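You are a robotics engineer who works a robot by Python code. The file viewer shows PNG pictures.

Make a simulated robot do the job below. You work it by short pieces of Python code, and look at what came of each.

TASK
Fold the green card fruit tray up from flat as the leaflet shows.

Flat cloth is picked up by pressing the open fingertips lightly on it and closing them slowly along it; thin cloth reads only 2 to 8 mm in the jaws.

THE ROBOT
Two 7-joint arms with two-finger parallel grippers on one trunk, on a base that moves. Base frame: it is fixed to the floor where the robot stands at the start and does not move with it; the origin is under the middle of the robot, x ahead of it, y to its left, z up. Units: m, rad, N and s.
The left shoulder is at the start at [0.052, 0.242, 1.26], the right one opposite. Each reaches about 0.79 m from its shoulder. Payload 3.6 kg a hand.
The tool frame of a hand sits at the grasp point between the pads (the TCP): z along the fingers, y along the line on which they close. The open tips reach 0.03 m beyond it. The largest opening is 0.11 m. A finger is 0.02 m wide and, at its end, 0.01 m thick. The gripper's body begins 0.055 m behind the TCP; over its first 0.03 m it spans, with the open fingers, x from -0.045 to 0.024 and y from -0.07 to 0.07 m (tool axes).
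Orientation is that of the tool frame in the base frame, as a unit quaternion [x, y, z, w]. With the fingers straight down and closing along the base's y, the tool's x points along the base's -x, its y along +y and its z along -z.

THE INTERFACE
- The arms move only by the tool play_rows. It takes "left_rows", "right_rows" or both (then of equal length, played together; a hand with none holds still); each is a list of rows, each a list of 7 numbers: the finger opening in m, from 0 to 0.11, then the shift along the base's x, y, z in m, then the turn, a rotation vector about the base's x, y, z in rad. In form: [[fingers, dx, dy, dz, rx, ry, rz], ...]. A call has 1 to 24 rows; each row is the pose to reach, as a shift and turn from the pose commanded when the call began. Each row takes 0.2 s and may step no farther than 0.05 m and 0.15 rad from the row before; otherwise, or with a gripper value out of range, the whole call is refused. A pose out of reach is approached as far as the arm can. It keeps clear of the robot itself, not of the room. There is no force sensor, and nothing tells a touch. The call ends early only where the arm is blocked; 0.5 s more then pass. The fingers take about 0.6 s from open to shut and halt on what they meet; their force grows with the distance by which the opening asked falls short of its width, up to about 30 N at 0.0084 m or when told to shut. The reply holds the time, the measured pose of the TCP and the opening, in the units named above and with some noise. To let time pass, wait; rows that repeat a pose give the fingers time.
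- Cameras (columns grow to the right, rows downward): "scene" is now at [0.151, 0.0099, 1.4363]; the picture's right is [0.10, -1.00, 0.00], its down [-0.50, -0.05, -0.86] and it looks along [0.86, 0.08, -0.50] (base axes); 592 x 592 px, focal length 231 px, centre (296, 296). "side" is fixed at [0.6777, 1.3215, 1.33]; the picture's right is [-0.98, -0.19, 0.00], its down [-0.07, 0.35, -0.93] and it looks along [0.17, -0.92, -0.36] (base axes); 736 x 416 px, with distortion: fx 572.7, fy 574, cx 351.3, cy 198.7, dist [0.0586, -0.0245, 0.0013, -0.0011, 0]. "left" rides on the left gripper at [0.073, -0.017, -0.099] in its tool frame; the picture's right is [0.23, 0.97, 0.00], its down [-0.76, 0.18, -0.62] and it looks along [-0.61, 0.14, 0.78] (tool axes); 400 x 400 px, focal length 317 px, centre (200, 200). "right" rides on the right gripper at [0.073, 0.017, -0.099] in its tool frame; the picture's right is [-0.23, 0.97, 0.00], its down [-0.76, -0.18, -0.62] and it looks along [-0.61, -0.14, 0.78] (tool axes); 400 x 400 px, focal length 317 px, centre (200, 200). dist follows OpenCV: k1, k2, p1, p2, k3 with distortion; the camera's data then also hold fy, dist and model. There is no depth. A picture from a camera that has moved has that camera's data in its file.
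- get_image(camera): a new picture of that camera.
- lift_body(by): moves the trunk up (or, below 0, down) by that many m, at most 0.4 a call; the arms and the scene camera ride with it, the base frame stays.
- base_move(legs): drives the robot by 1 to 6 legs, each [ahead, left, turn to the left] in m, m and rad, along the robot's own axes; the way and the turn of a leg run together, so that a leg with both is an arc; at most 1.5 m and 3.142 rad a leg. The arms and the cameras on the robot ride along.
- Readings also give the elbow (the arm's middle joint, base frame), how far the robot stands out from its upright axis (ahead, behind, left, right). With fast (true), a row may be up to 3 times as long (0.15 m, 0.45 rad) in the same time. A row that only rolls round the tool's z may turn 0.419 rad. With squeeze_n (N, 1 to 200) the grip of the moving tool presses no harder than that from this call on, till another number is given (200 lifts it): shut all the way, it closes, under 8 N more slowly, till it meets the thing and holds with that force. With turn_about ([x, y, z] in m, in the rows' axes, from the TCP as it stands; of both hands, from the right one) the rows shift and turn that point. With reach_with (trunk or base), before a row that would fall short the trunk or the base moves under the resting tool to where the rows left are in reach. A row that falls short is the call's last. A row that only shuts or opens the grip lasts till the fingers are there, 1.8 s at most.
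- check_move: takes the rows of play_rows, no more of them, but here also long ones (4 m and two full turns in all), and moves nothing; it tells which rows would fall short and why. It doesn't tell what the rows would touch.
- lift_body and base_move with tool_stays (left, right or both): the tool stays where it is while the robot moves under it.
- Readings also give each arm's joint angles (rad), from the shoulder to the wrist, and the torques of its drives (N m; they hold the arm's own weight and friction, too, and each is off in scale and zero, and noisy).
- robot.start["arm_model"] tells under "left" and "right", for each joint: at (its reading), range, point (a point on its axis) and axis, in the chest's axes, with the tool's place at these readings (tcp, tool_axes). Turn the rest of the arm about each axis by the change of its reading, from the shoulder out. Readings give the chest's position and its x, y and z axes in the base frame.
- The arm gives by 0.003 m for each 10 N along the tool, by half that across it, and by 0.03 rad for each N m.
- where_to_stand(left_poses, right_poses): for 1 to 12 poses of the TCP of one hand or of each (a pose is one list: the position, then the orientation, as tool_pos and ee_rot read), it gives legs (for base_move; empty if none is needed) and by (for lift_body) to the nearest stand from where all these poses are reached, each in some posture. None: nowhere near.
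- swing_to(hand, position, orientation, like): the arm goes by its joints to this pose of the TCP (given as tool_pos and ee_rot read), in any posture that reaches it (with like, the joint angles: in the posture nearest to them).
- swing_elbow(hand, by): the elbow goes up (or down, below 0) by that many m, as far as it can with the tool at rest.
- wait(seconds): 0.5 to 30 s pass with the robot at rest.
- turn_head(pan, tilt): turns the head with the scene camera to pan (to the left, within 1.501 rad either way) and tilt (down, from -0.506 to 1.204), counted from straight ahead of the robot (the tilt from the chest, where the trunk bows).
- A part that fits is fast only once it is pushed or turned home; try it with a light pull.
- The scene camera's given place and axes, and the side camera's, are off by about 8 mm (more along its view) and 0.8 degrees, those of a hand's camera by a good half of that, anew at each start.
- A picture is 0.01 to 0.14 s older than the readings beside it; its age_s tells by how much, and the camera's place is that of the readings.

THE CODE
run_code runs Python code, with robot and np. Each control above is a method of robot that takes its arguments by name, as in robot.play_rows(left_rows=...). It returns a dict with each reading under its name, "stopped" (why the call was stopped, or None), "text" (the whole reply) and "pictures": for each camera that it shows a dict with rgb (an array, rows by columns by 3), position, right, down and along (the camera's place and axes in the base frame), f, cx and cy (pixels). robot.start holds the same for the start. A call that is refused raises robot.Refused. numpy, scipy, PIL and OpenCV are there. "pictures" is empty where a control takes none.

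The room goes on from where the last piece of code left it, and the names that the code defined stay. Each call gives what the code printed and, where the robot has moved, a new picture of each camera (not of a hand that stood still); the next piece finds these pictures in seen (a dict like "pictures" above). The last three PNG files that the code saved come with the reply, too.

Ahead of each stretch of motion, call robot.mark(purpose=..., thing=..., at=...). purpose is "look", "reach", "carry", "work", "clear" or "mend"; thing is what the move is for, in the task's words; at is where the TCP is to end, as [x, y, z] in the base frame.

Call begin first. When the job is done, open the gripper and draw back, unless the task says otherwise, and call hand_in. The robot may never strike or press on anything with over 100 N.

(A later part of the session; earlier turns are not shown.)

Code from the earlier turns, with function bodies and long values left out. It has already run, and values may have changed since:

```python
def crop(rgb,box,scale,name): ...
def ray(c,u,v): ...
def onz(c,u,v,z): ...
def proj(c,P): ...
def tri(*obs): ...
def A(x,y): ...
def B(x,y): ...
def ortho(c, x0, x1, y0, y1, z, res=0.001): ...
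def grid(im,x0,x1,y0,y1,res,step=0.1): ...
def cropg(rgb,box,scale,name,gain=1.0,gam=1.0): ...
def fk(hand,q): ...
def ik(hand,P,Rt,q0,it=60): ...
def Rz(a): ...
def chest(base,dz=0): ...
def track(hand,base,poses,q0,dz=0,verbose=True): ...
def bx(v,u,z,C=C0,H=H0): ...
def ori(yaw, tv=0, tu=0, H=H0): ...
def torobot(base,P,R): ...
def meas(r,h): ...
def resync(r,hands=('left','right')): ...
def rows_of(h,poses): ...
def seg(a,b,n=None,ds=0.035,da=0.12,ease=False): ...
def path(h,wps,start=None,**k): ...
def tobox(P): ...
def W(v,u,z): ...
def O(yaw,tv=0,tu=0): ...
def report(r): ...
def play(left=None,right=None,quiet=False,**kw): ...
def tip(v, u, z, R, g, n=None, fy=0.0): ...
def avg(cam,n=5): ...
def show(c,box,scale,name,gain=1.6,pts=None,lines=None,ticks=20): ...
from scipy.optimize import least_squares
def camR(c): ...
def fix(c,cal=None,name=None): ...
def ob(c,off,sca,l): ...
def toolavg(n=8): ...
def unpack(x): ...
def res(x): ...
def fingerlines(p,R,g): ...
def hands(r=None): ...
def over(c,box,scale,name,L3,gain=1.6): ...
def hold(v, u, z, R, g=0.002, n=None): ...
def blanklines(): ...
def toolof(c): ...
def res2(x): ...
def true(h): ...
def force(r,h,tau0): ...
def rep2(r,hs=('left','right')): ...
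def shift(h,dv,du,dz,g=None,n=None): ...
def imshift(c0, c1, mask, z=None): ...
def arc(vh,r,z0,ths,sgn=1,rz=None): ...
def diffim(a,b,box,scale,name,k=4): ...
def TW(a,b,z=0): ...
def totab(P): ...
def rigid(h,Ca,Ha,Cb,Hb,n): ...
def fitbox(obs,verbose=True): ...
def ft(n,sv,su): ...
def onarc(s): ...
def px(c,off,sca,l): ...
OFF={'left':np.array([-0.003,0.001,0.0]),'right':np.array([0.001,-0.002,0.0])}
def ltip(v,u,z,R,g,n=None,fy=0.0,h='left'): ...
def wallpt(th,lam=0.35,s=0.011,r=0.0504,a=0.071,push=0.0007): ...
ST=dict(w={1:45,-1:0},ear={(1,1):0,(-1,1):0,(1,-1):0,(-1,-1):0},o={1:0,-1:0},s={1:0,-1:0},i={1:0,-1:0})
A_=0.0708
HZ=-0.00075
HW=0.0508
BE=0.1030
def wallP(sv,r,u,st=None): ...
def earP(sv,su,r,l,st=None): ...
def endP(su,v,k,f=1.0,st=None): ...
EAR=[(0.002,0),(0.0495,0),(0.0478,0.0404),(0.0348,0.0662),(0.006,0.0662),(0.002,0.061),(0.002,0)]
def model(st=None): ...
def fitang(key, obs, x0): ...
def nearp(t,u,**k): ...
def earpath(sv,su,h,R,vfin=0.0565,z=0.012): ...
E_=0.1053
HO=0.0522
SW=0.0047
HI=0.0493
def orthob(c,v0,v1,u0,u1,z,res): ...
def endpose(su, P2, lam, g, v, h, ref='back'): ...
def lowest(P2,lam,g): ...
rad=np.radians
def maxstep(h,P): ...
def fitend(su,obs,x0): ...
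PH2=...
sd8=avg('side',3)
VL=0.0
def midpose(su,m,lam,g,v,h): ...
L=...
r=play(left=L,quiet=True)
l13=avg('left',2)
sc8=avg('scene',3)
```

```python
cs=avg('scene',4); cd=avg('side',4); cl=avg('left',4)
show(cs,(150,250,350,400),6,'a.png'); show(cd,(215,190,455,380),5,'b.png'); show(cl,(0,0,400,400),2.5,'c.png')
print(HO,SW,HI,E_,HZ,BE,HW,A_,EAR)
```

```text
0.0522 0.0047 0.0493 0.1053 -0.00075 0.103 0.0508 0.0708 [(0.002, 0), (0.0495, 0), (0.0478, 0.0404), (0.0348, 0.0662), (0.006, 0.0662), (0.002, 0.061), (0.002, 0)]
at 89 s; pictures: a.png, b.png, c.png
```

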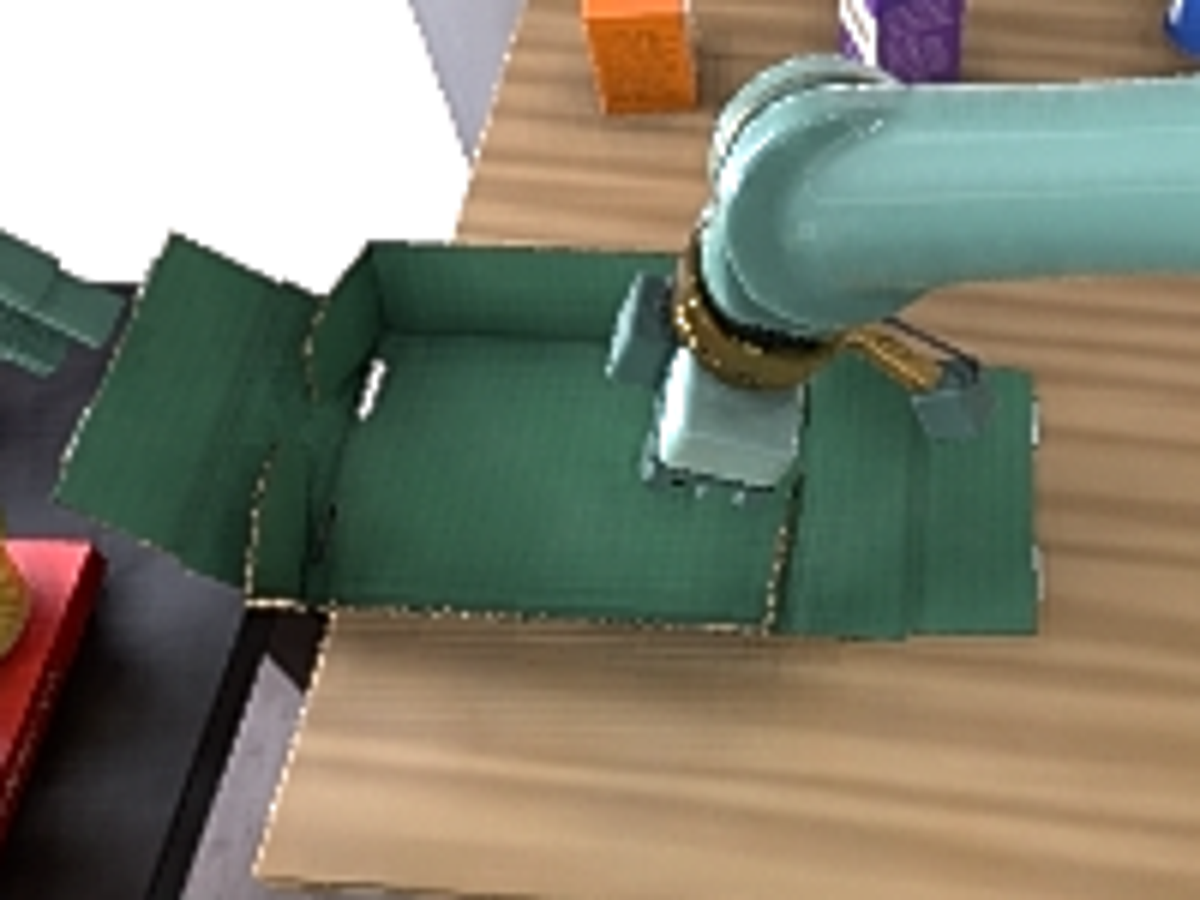

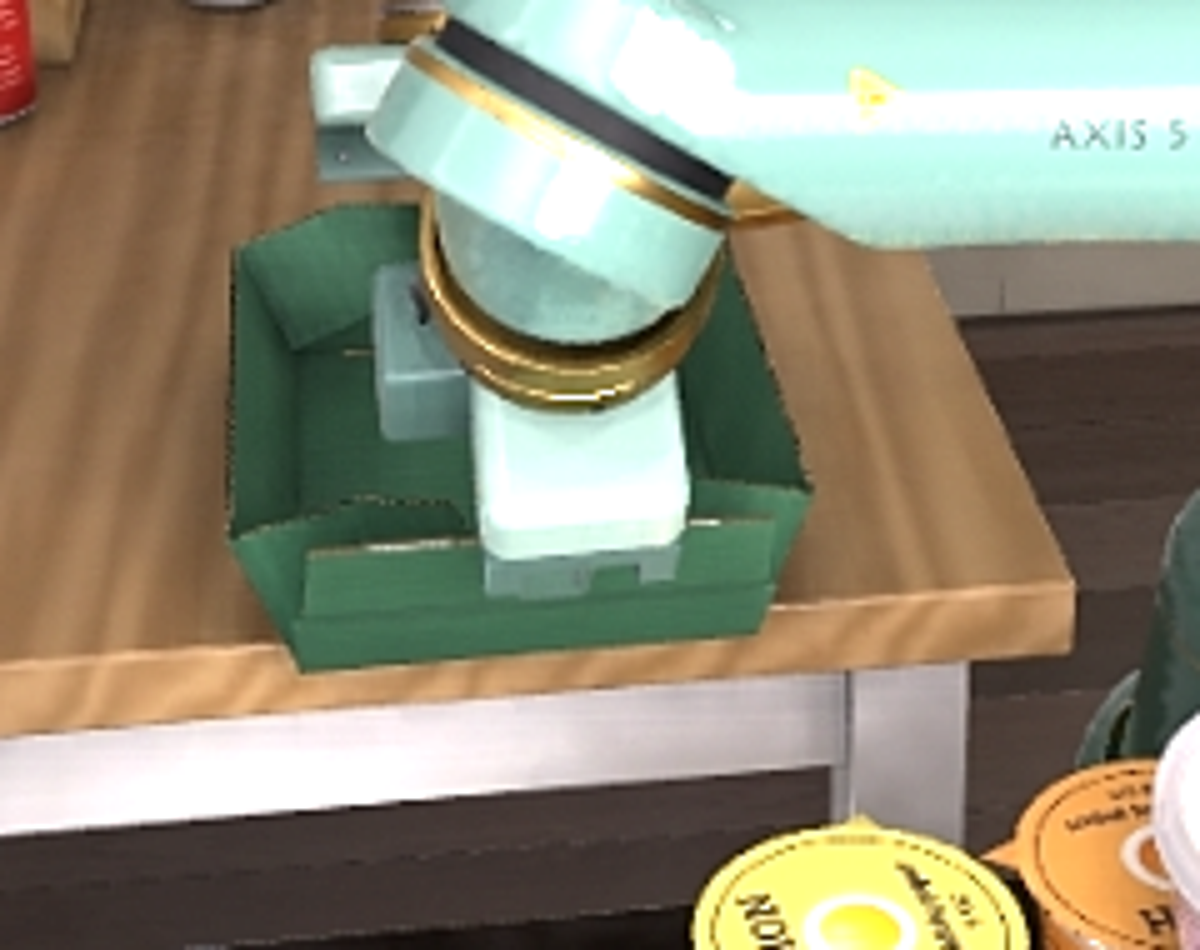

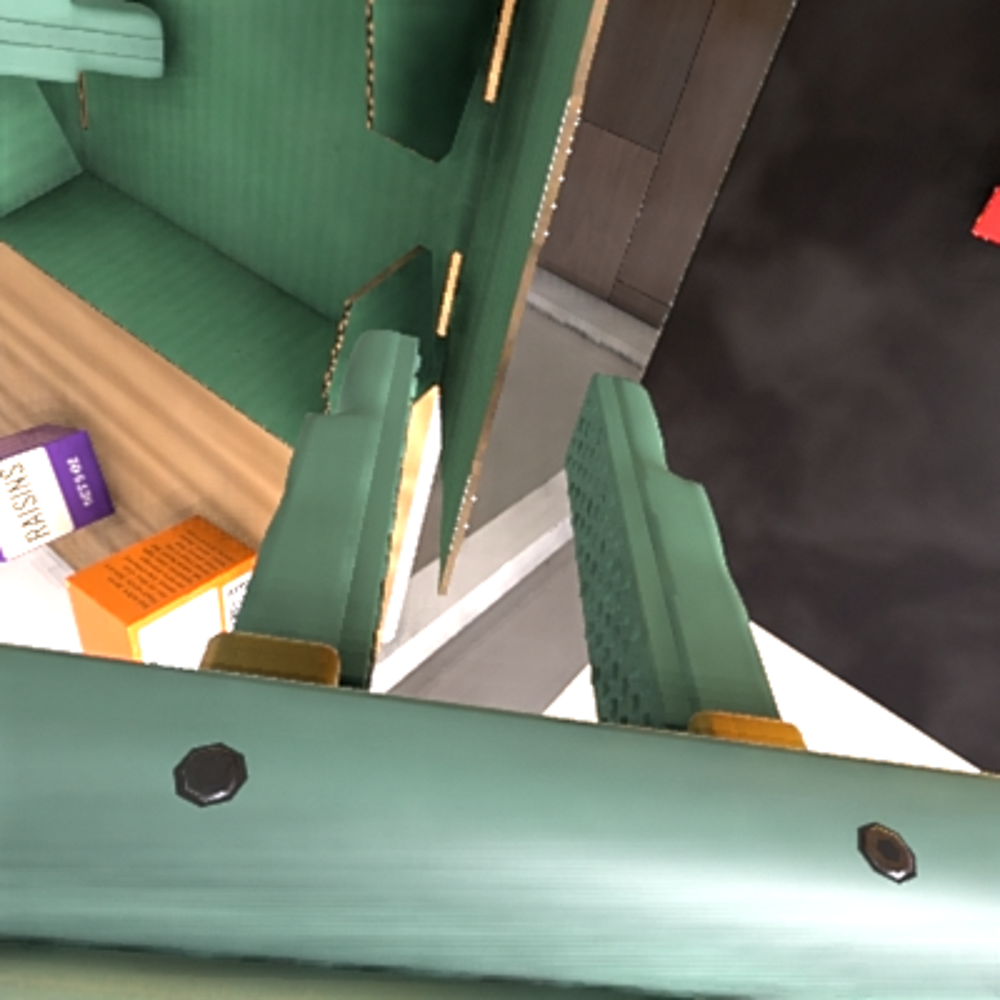

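```python
def panel(al,ga,s):
    a=rad(al); g=rad(ga); m=(a+g)/2
    return np.array([E_,HZ])+HO*np.array([np.cos(a),np.sin(a)])+SW*np.array([np.cos(m),np.sin(m)])+s*np.array([np.cos(g),np.sin(g)])
OFF['left']=np.array([-0.0027,0.0,0.0])
m=panel(50,53,0.016); print(m)
w=midpose(1,m,rad(37),0.02,0,'left')
P=path('left',[w+(3,)]); P+= [(w[0],w[1],0.0)]
print(maxstep('left',P))
# test the crease path
def crease(su,h,a0,g0,a1,g1,s,n,g=0.0):
    return [midpose(su,panel(a0+(a1-a0)*t,g0+(g1-g0)*t,s),rad(90-(g0+(g1-g0)*t)),g,0,h) for t in np.linspace(0,1,n+1)[1:]]
C1=crease(1,'left',50,53,-8,130,0.016,12)
print(robot.check_move(left_rows=rows_of('left',P+C1))['text'])
robot.mark(purpose='reach',thing='left inner wall of the tray',at=w[0].tolist())
r=play(left=P,quiet=True); rep2(r)
cl=avg('left',3); cd=avg('side',3)
show(cl,(0,0,400,400),2.5,'c.png'); show(cd,(215,190,455,380),5,'b.png')
```

```text
[0.1514 0.0557]
[0.016 0.   ]
every row is in reach
left cmd [  2.7 151.4  55.7] read [ -1.1 150.9  56. ] cam [ -0.7 151.9  55.7] rot [-0.005 -0.001 -0.005] F [ 18.8 -15.7 -11.8] gap 0.0013
right cmd [ -1.  -43.   -3.3] read [  1.3 -44.    4.9] cam [  0.3 -45.7   3.6] rot [ 0.002 -0.006 -0.005] F [-0.4 -9.9 27.1] gap 0.0001
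at 91 s; pictures: scene, left, side, c.png, b.png
```

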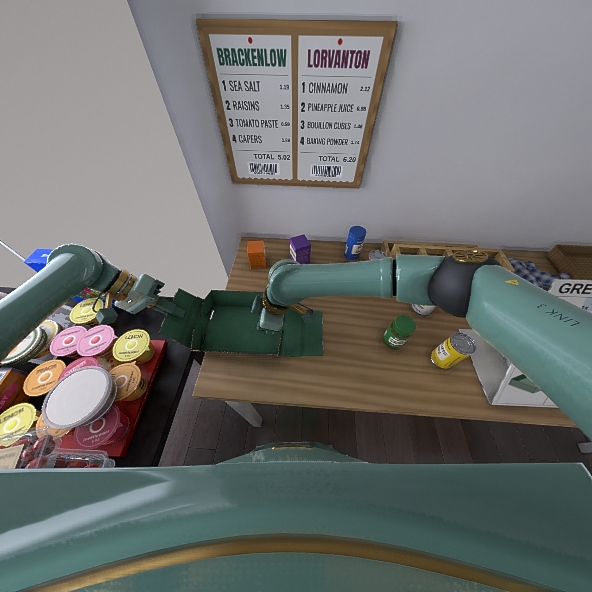

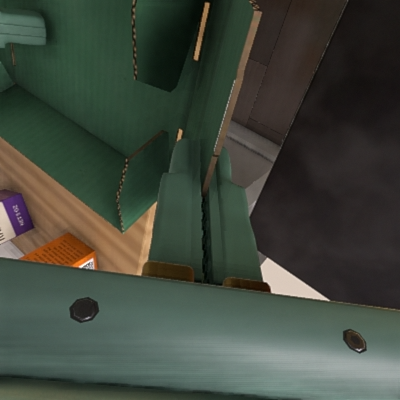

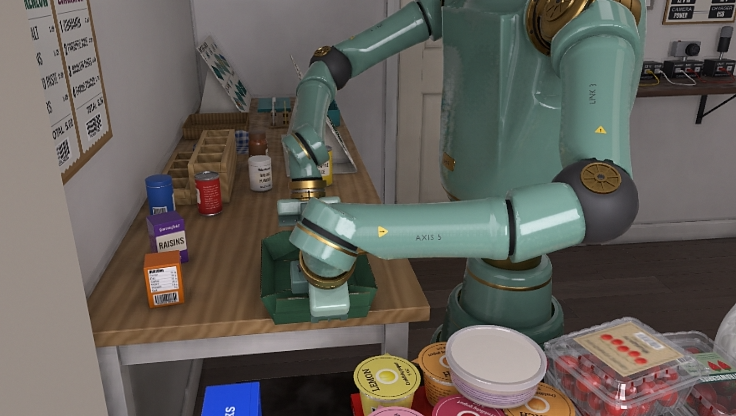

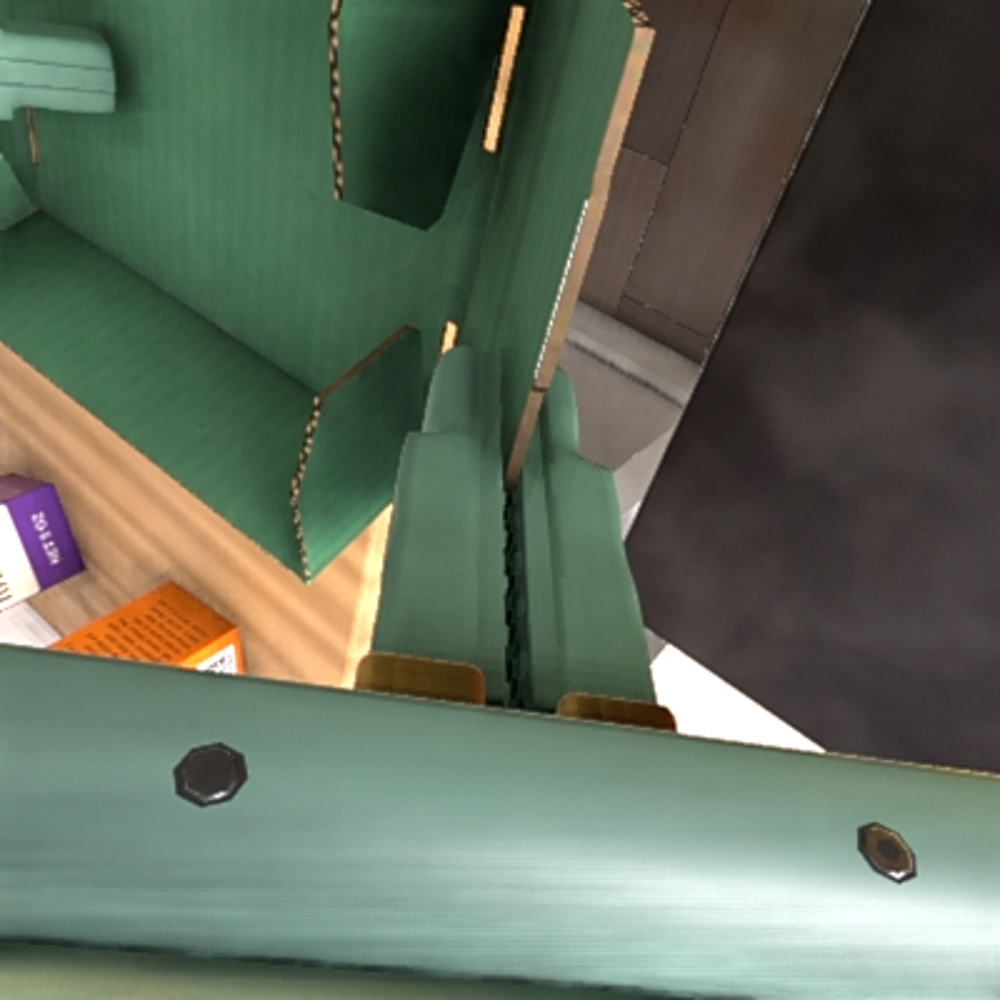

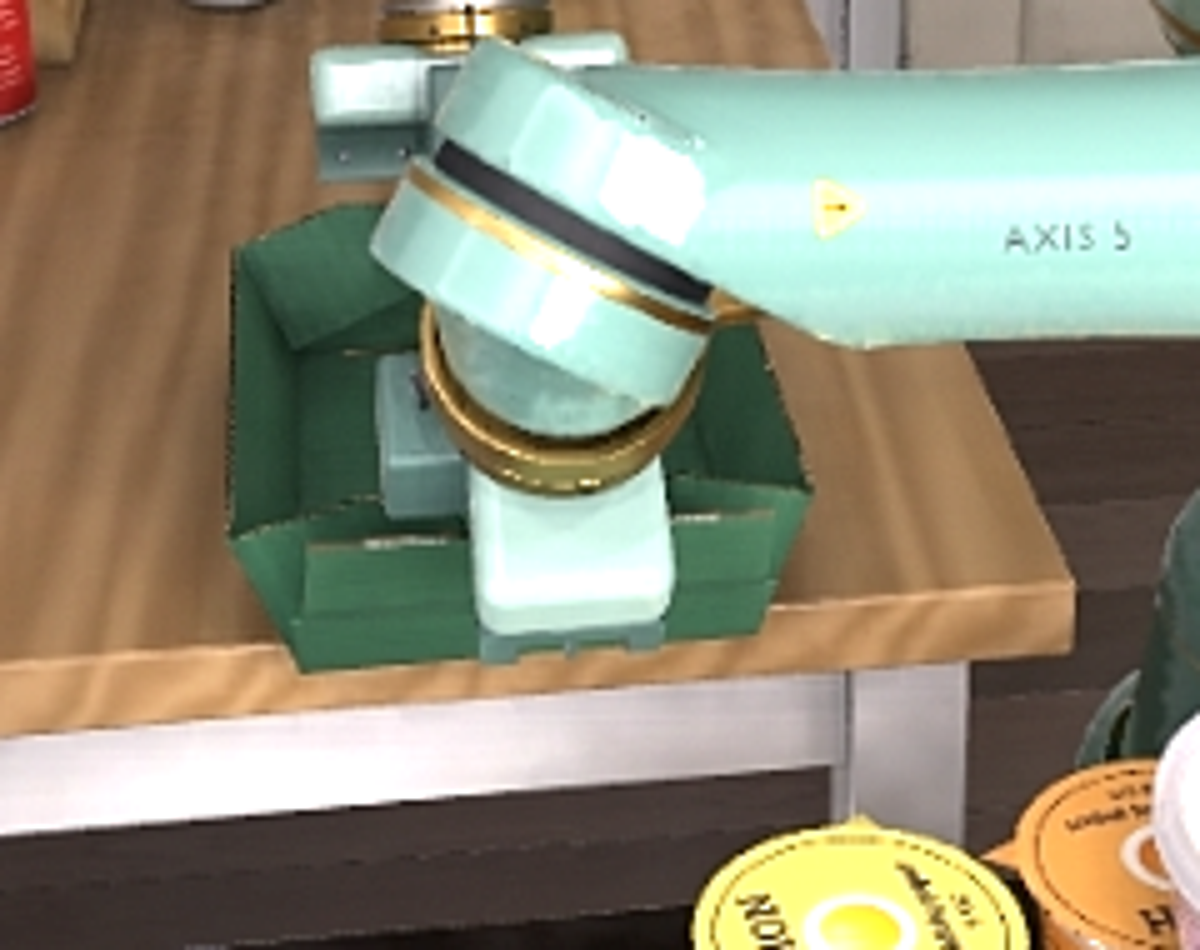

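```python
over(cl,(0,0,400,300),3.5,'c.png',model())
cs=avg('scene',3); over(cs,(130,240,350,400),6,'a.png',model())
```

```text
at 91 s; pictures: c.png, a.png
```

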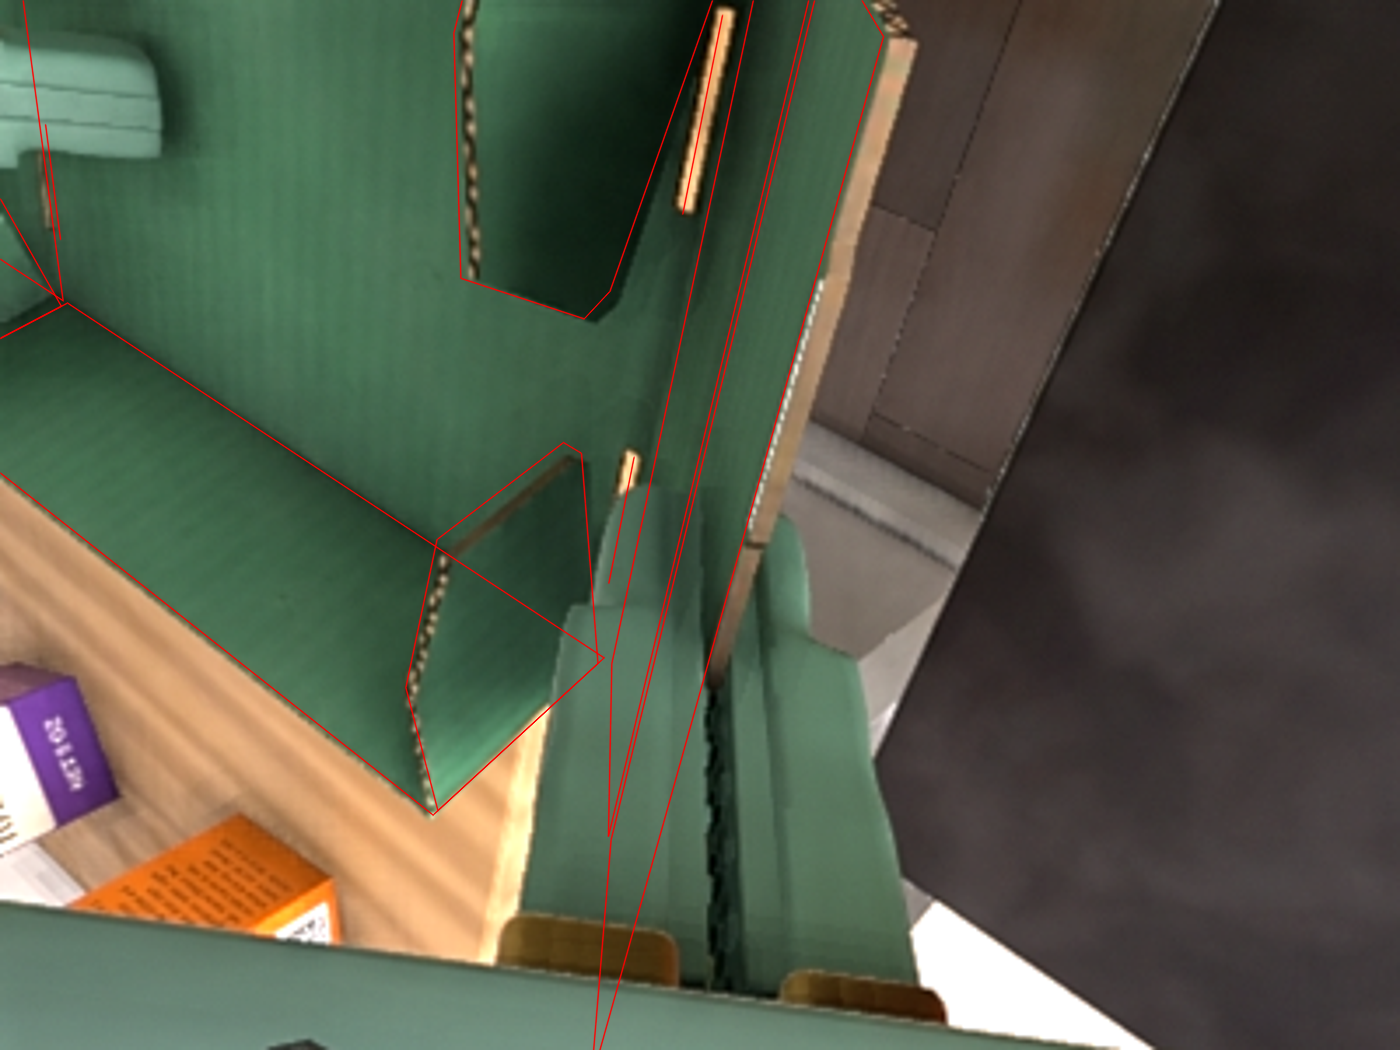

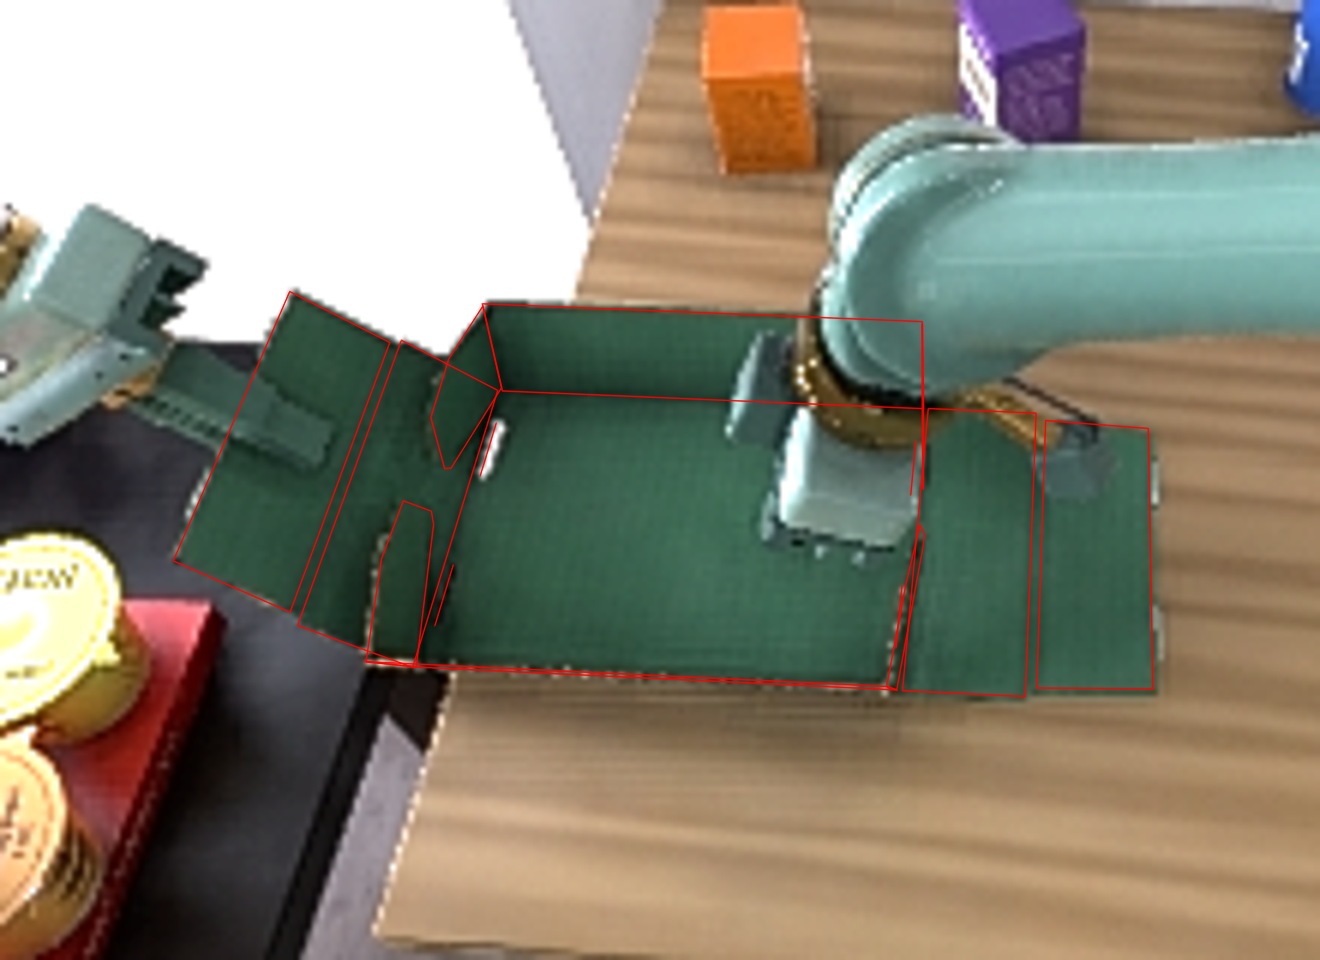

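```python
C1=crease(1,'left',50,53,-5,128,0.016,12)
print(maxstep('left',C1))
robot.mark(purpose='work',thing='top fold of the left end wall',at=C1[-1][0].tolist())
r=play(left=C1,quiet=True); rep2(r)
ST['o'][1]=-5; ST['s'][1]=ST['i'][1]=66.5
cl=avg('left',3); cd=avg('side',3); cs=avg('scene',3)
over(cl,(0,0,400,300),3.5,'c.png',model()); over(cs,(130,220,350,400),6,'a.png',model()); over(cd,(215,150,455,380),5,'b.png',model())
```

```text
[0.008 0.109]
left cmd [  2.7 149.7  11.4] read [  0.1 152.8  12.6] cam [  1.5 153.   10.7] rot [ 0.013 -0.003 -0.007] F [-0.4  0.1  2.6] gap 0.0013
right cmd [ -1.  -43.   -3.3] read [  1.4 -43.6   4.9] cam [  0.4 -44.7   3.6] rot [ 0.005 -0.003 -0.004] F [ 0.9 -6.2 23.9] gap 0.0001
at 94 s; pictures: scene, left, side, c.png, a.png, b.png
```

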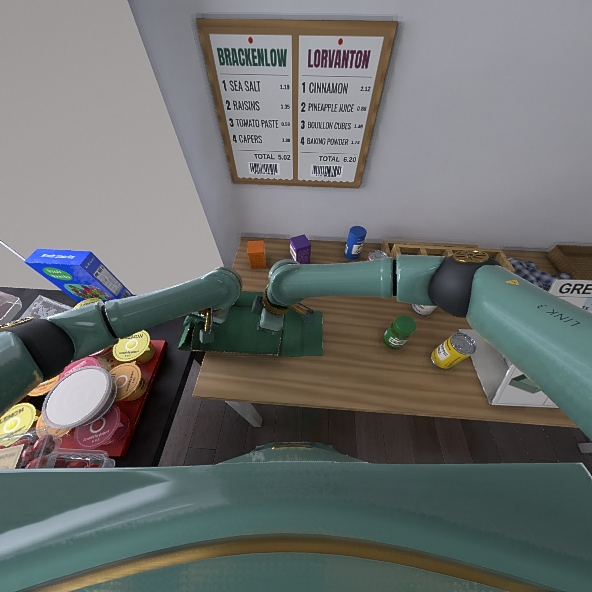

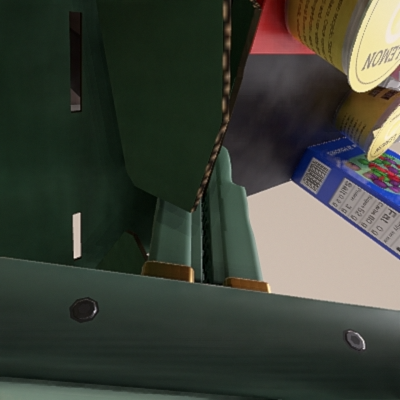

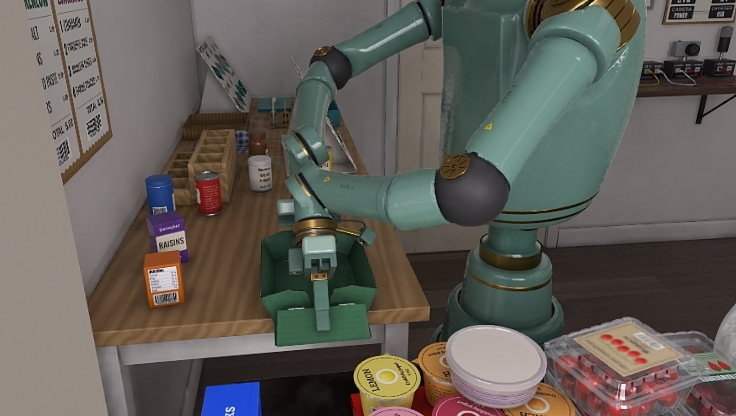

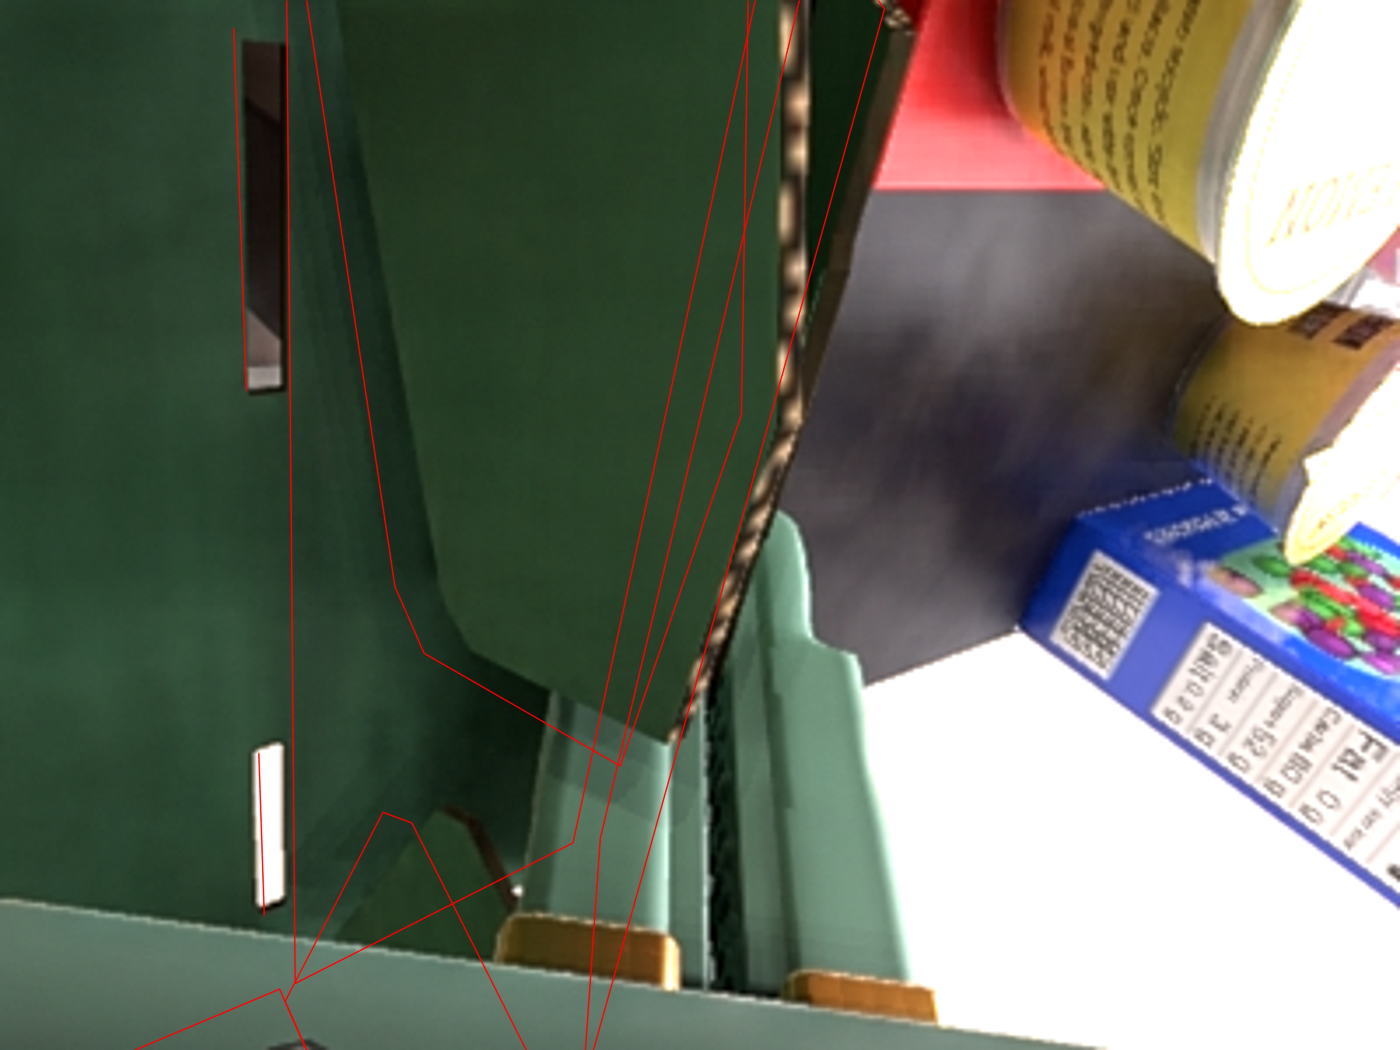

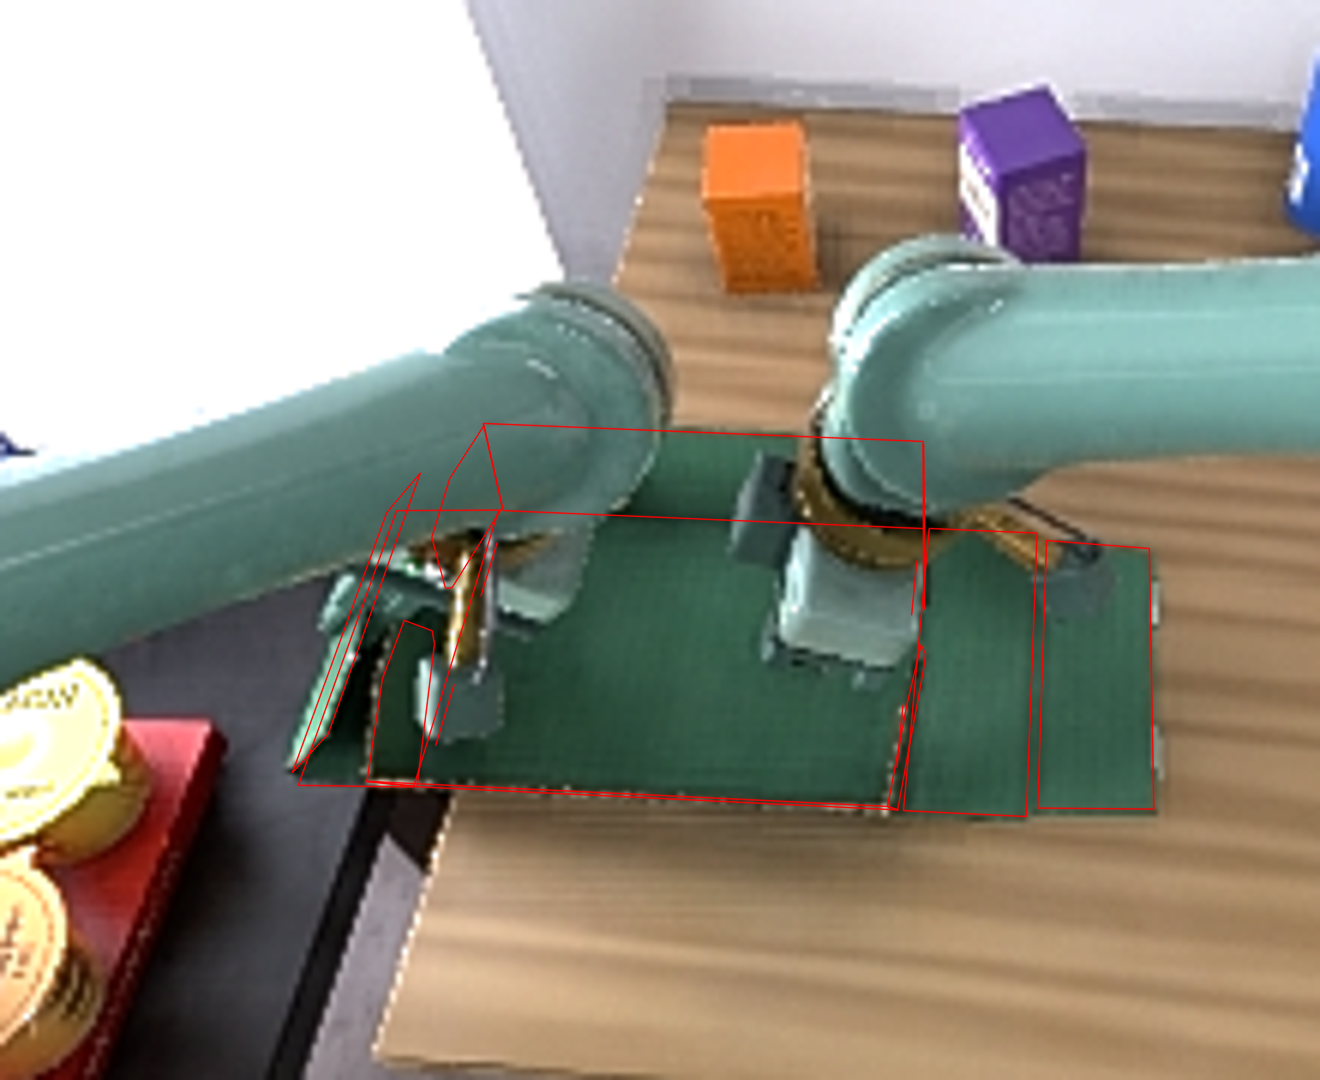

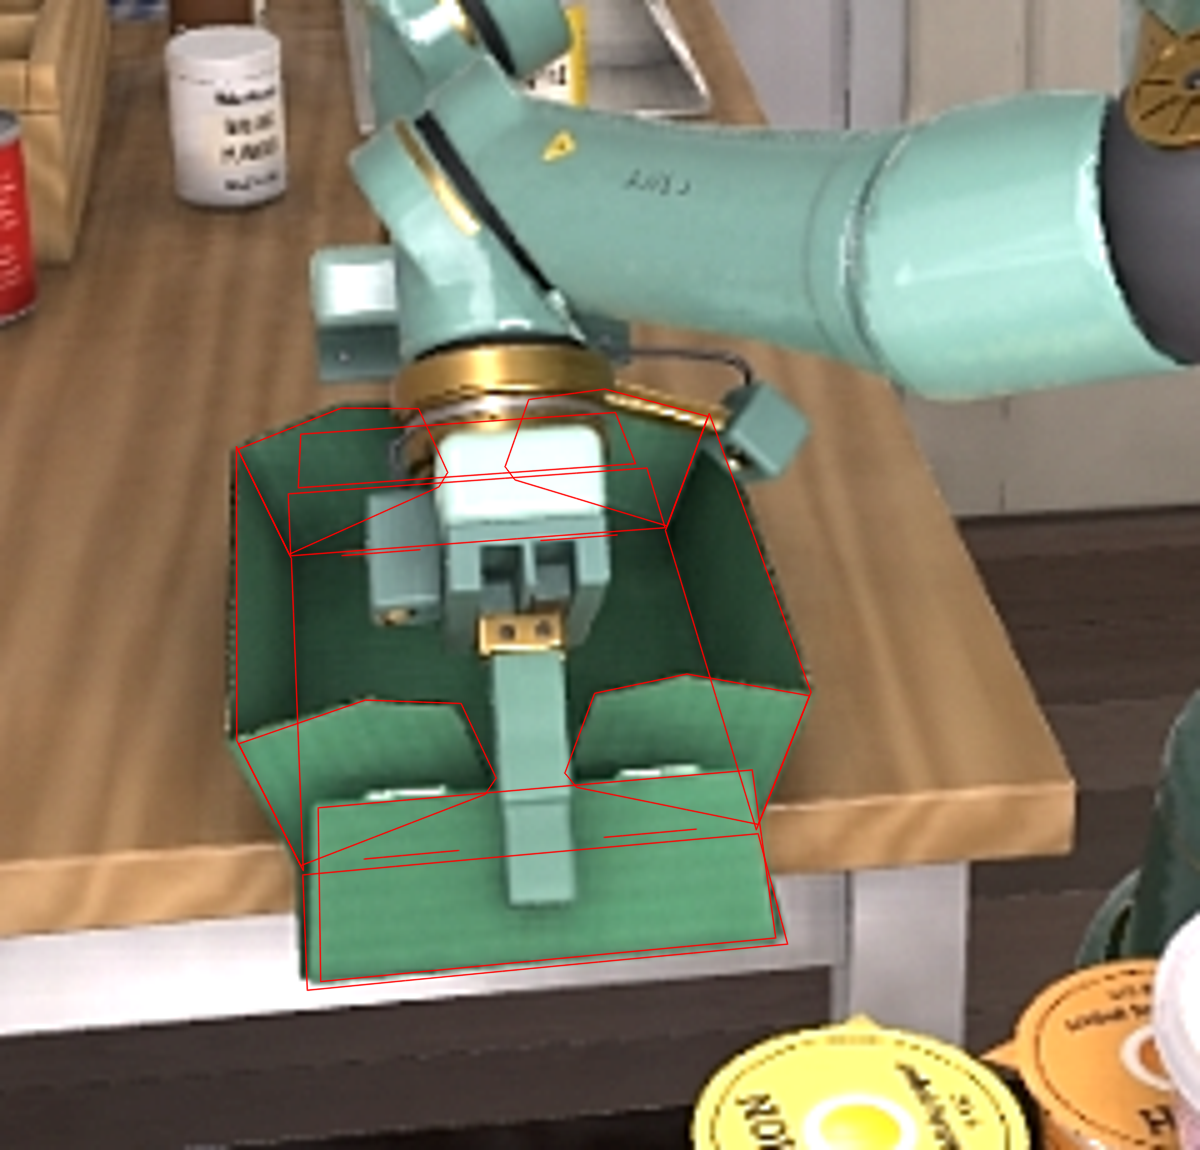

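```python
C2=crease(1,'left',-5,128,40,103,0.016,6)
w=C2[-1]
C3=[(w[0],w[1],0.024)]
w2=midpose(1,panel(40,103,0.066)+np.array([0.003,0]),rad(-8),0.028,0,'left')
C3+=path('left',[w2+(3,)],start=C3[0])
print(maxstep('left',C2+C3))
robot.mark(purpose='work',thing='left end wall of the tray',at=w[0].tolist())
r=play(left=C2,quiet=True)
robot.mark(purpose='clear',thing='left inner wall of the tray',at=w2[0].tolist())
r=play(left=C3,quiet=True); rep2(r)
ST['o'][1]=40; ST['s'][1]=ST['i'][1]=31.5
cl=avg('left',3); cd=avg('side',3); cs=avg('scene',3)
over(cl,(0,0,400,300),3.5,'c.png',model()); over(cs,(130,220,350,400),6,'a.png',model()); over(cd,(215,150,455,380),5,'b.png',model())
```

```text
[0.017 0.073]
left cmd [  2.7 134.9 101.6] read [  2.  136.8 103.2] cam [  0.  136.4 103.7] rot [-0.004  0.001 -0.002] F [ 7.6 -9.9 -3.4] gap 0.0281
right cmd [ -1.  -43.   -3.3] read [  1.6 -43.7   4.9] cam [  0.5 -44.8   3.7] rot [ 0.006 -0.003 -0.004] F [ 0.4 -7.2 26.7] gap 0.0001
at 97 s; pictures: scene, left, side, c.png, a.png, b.png
```

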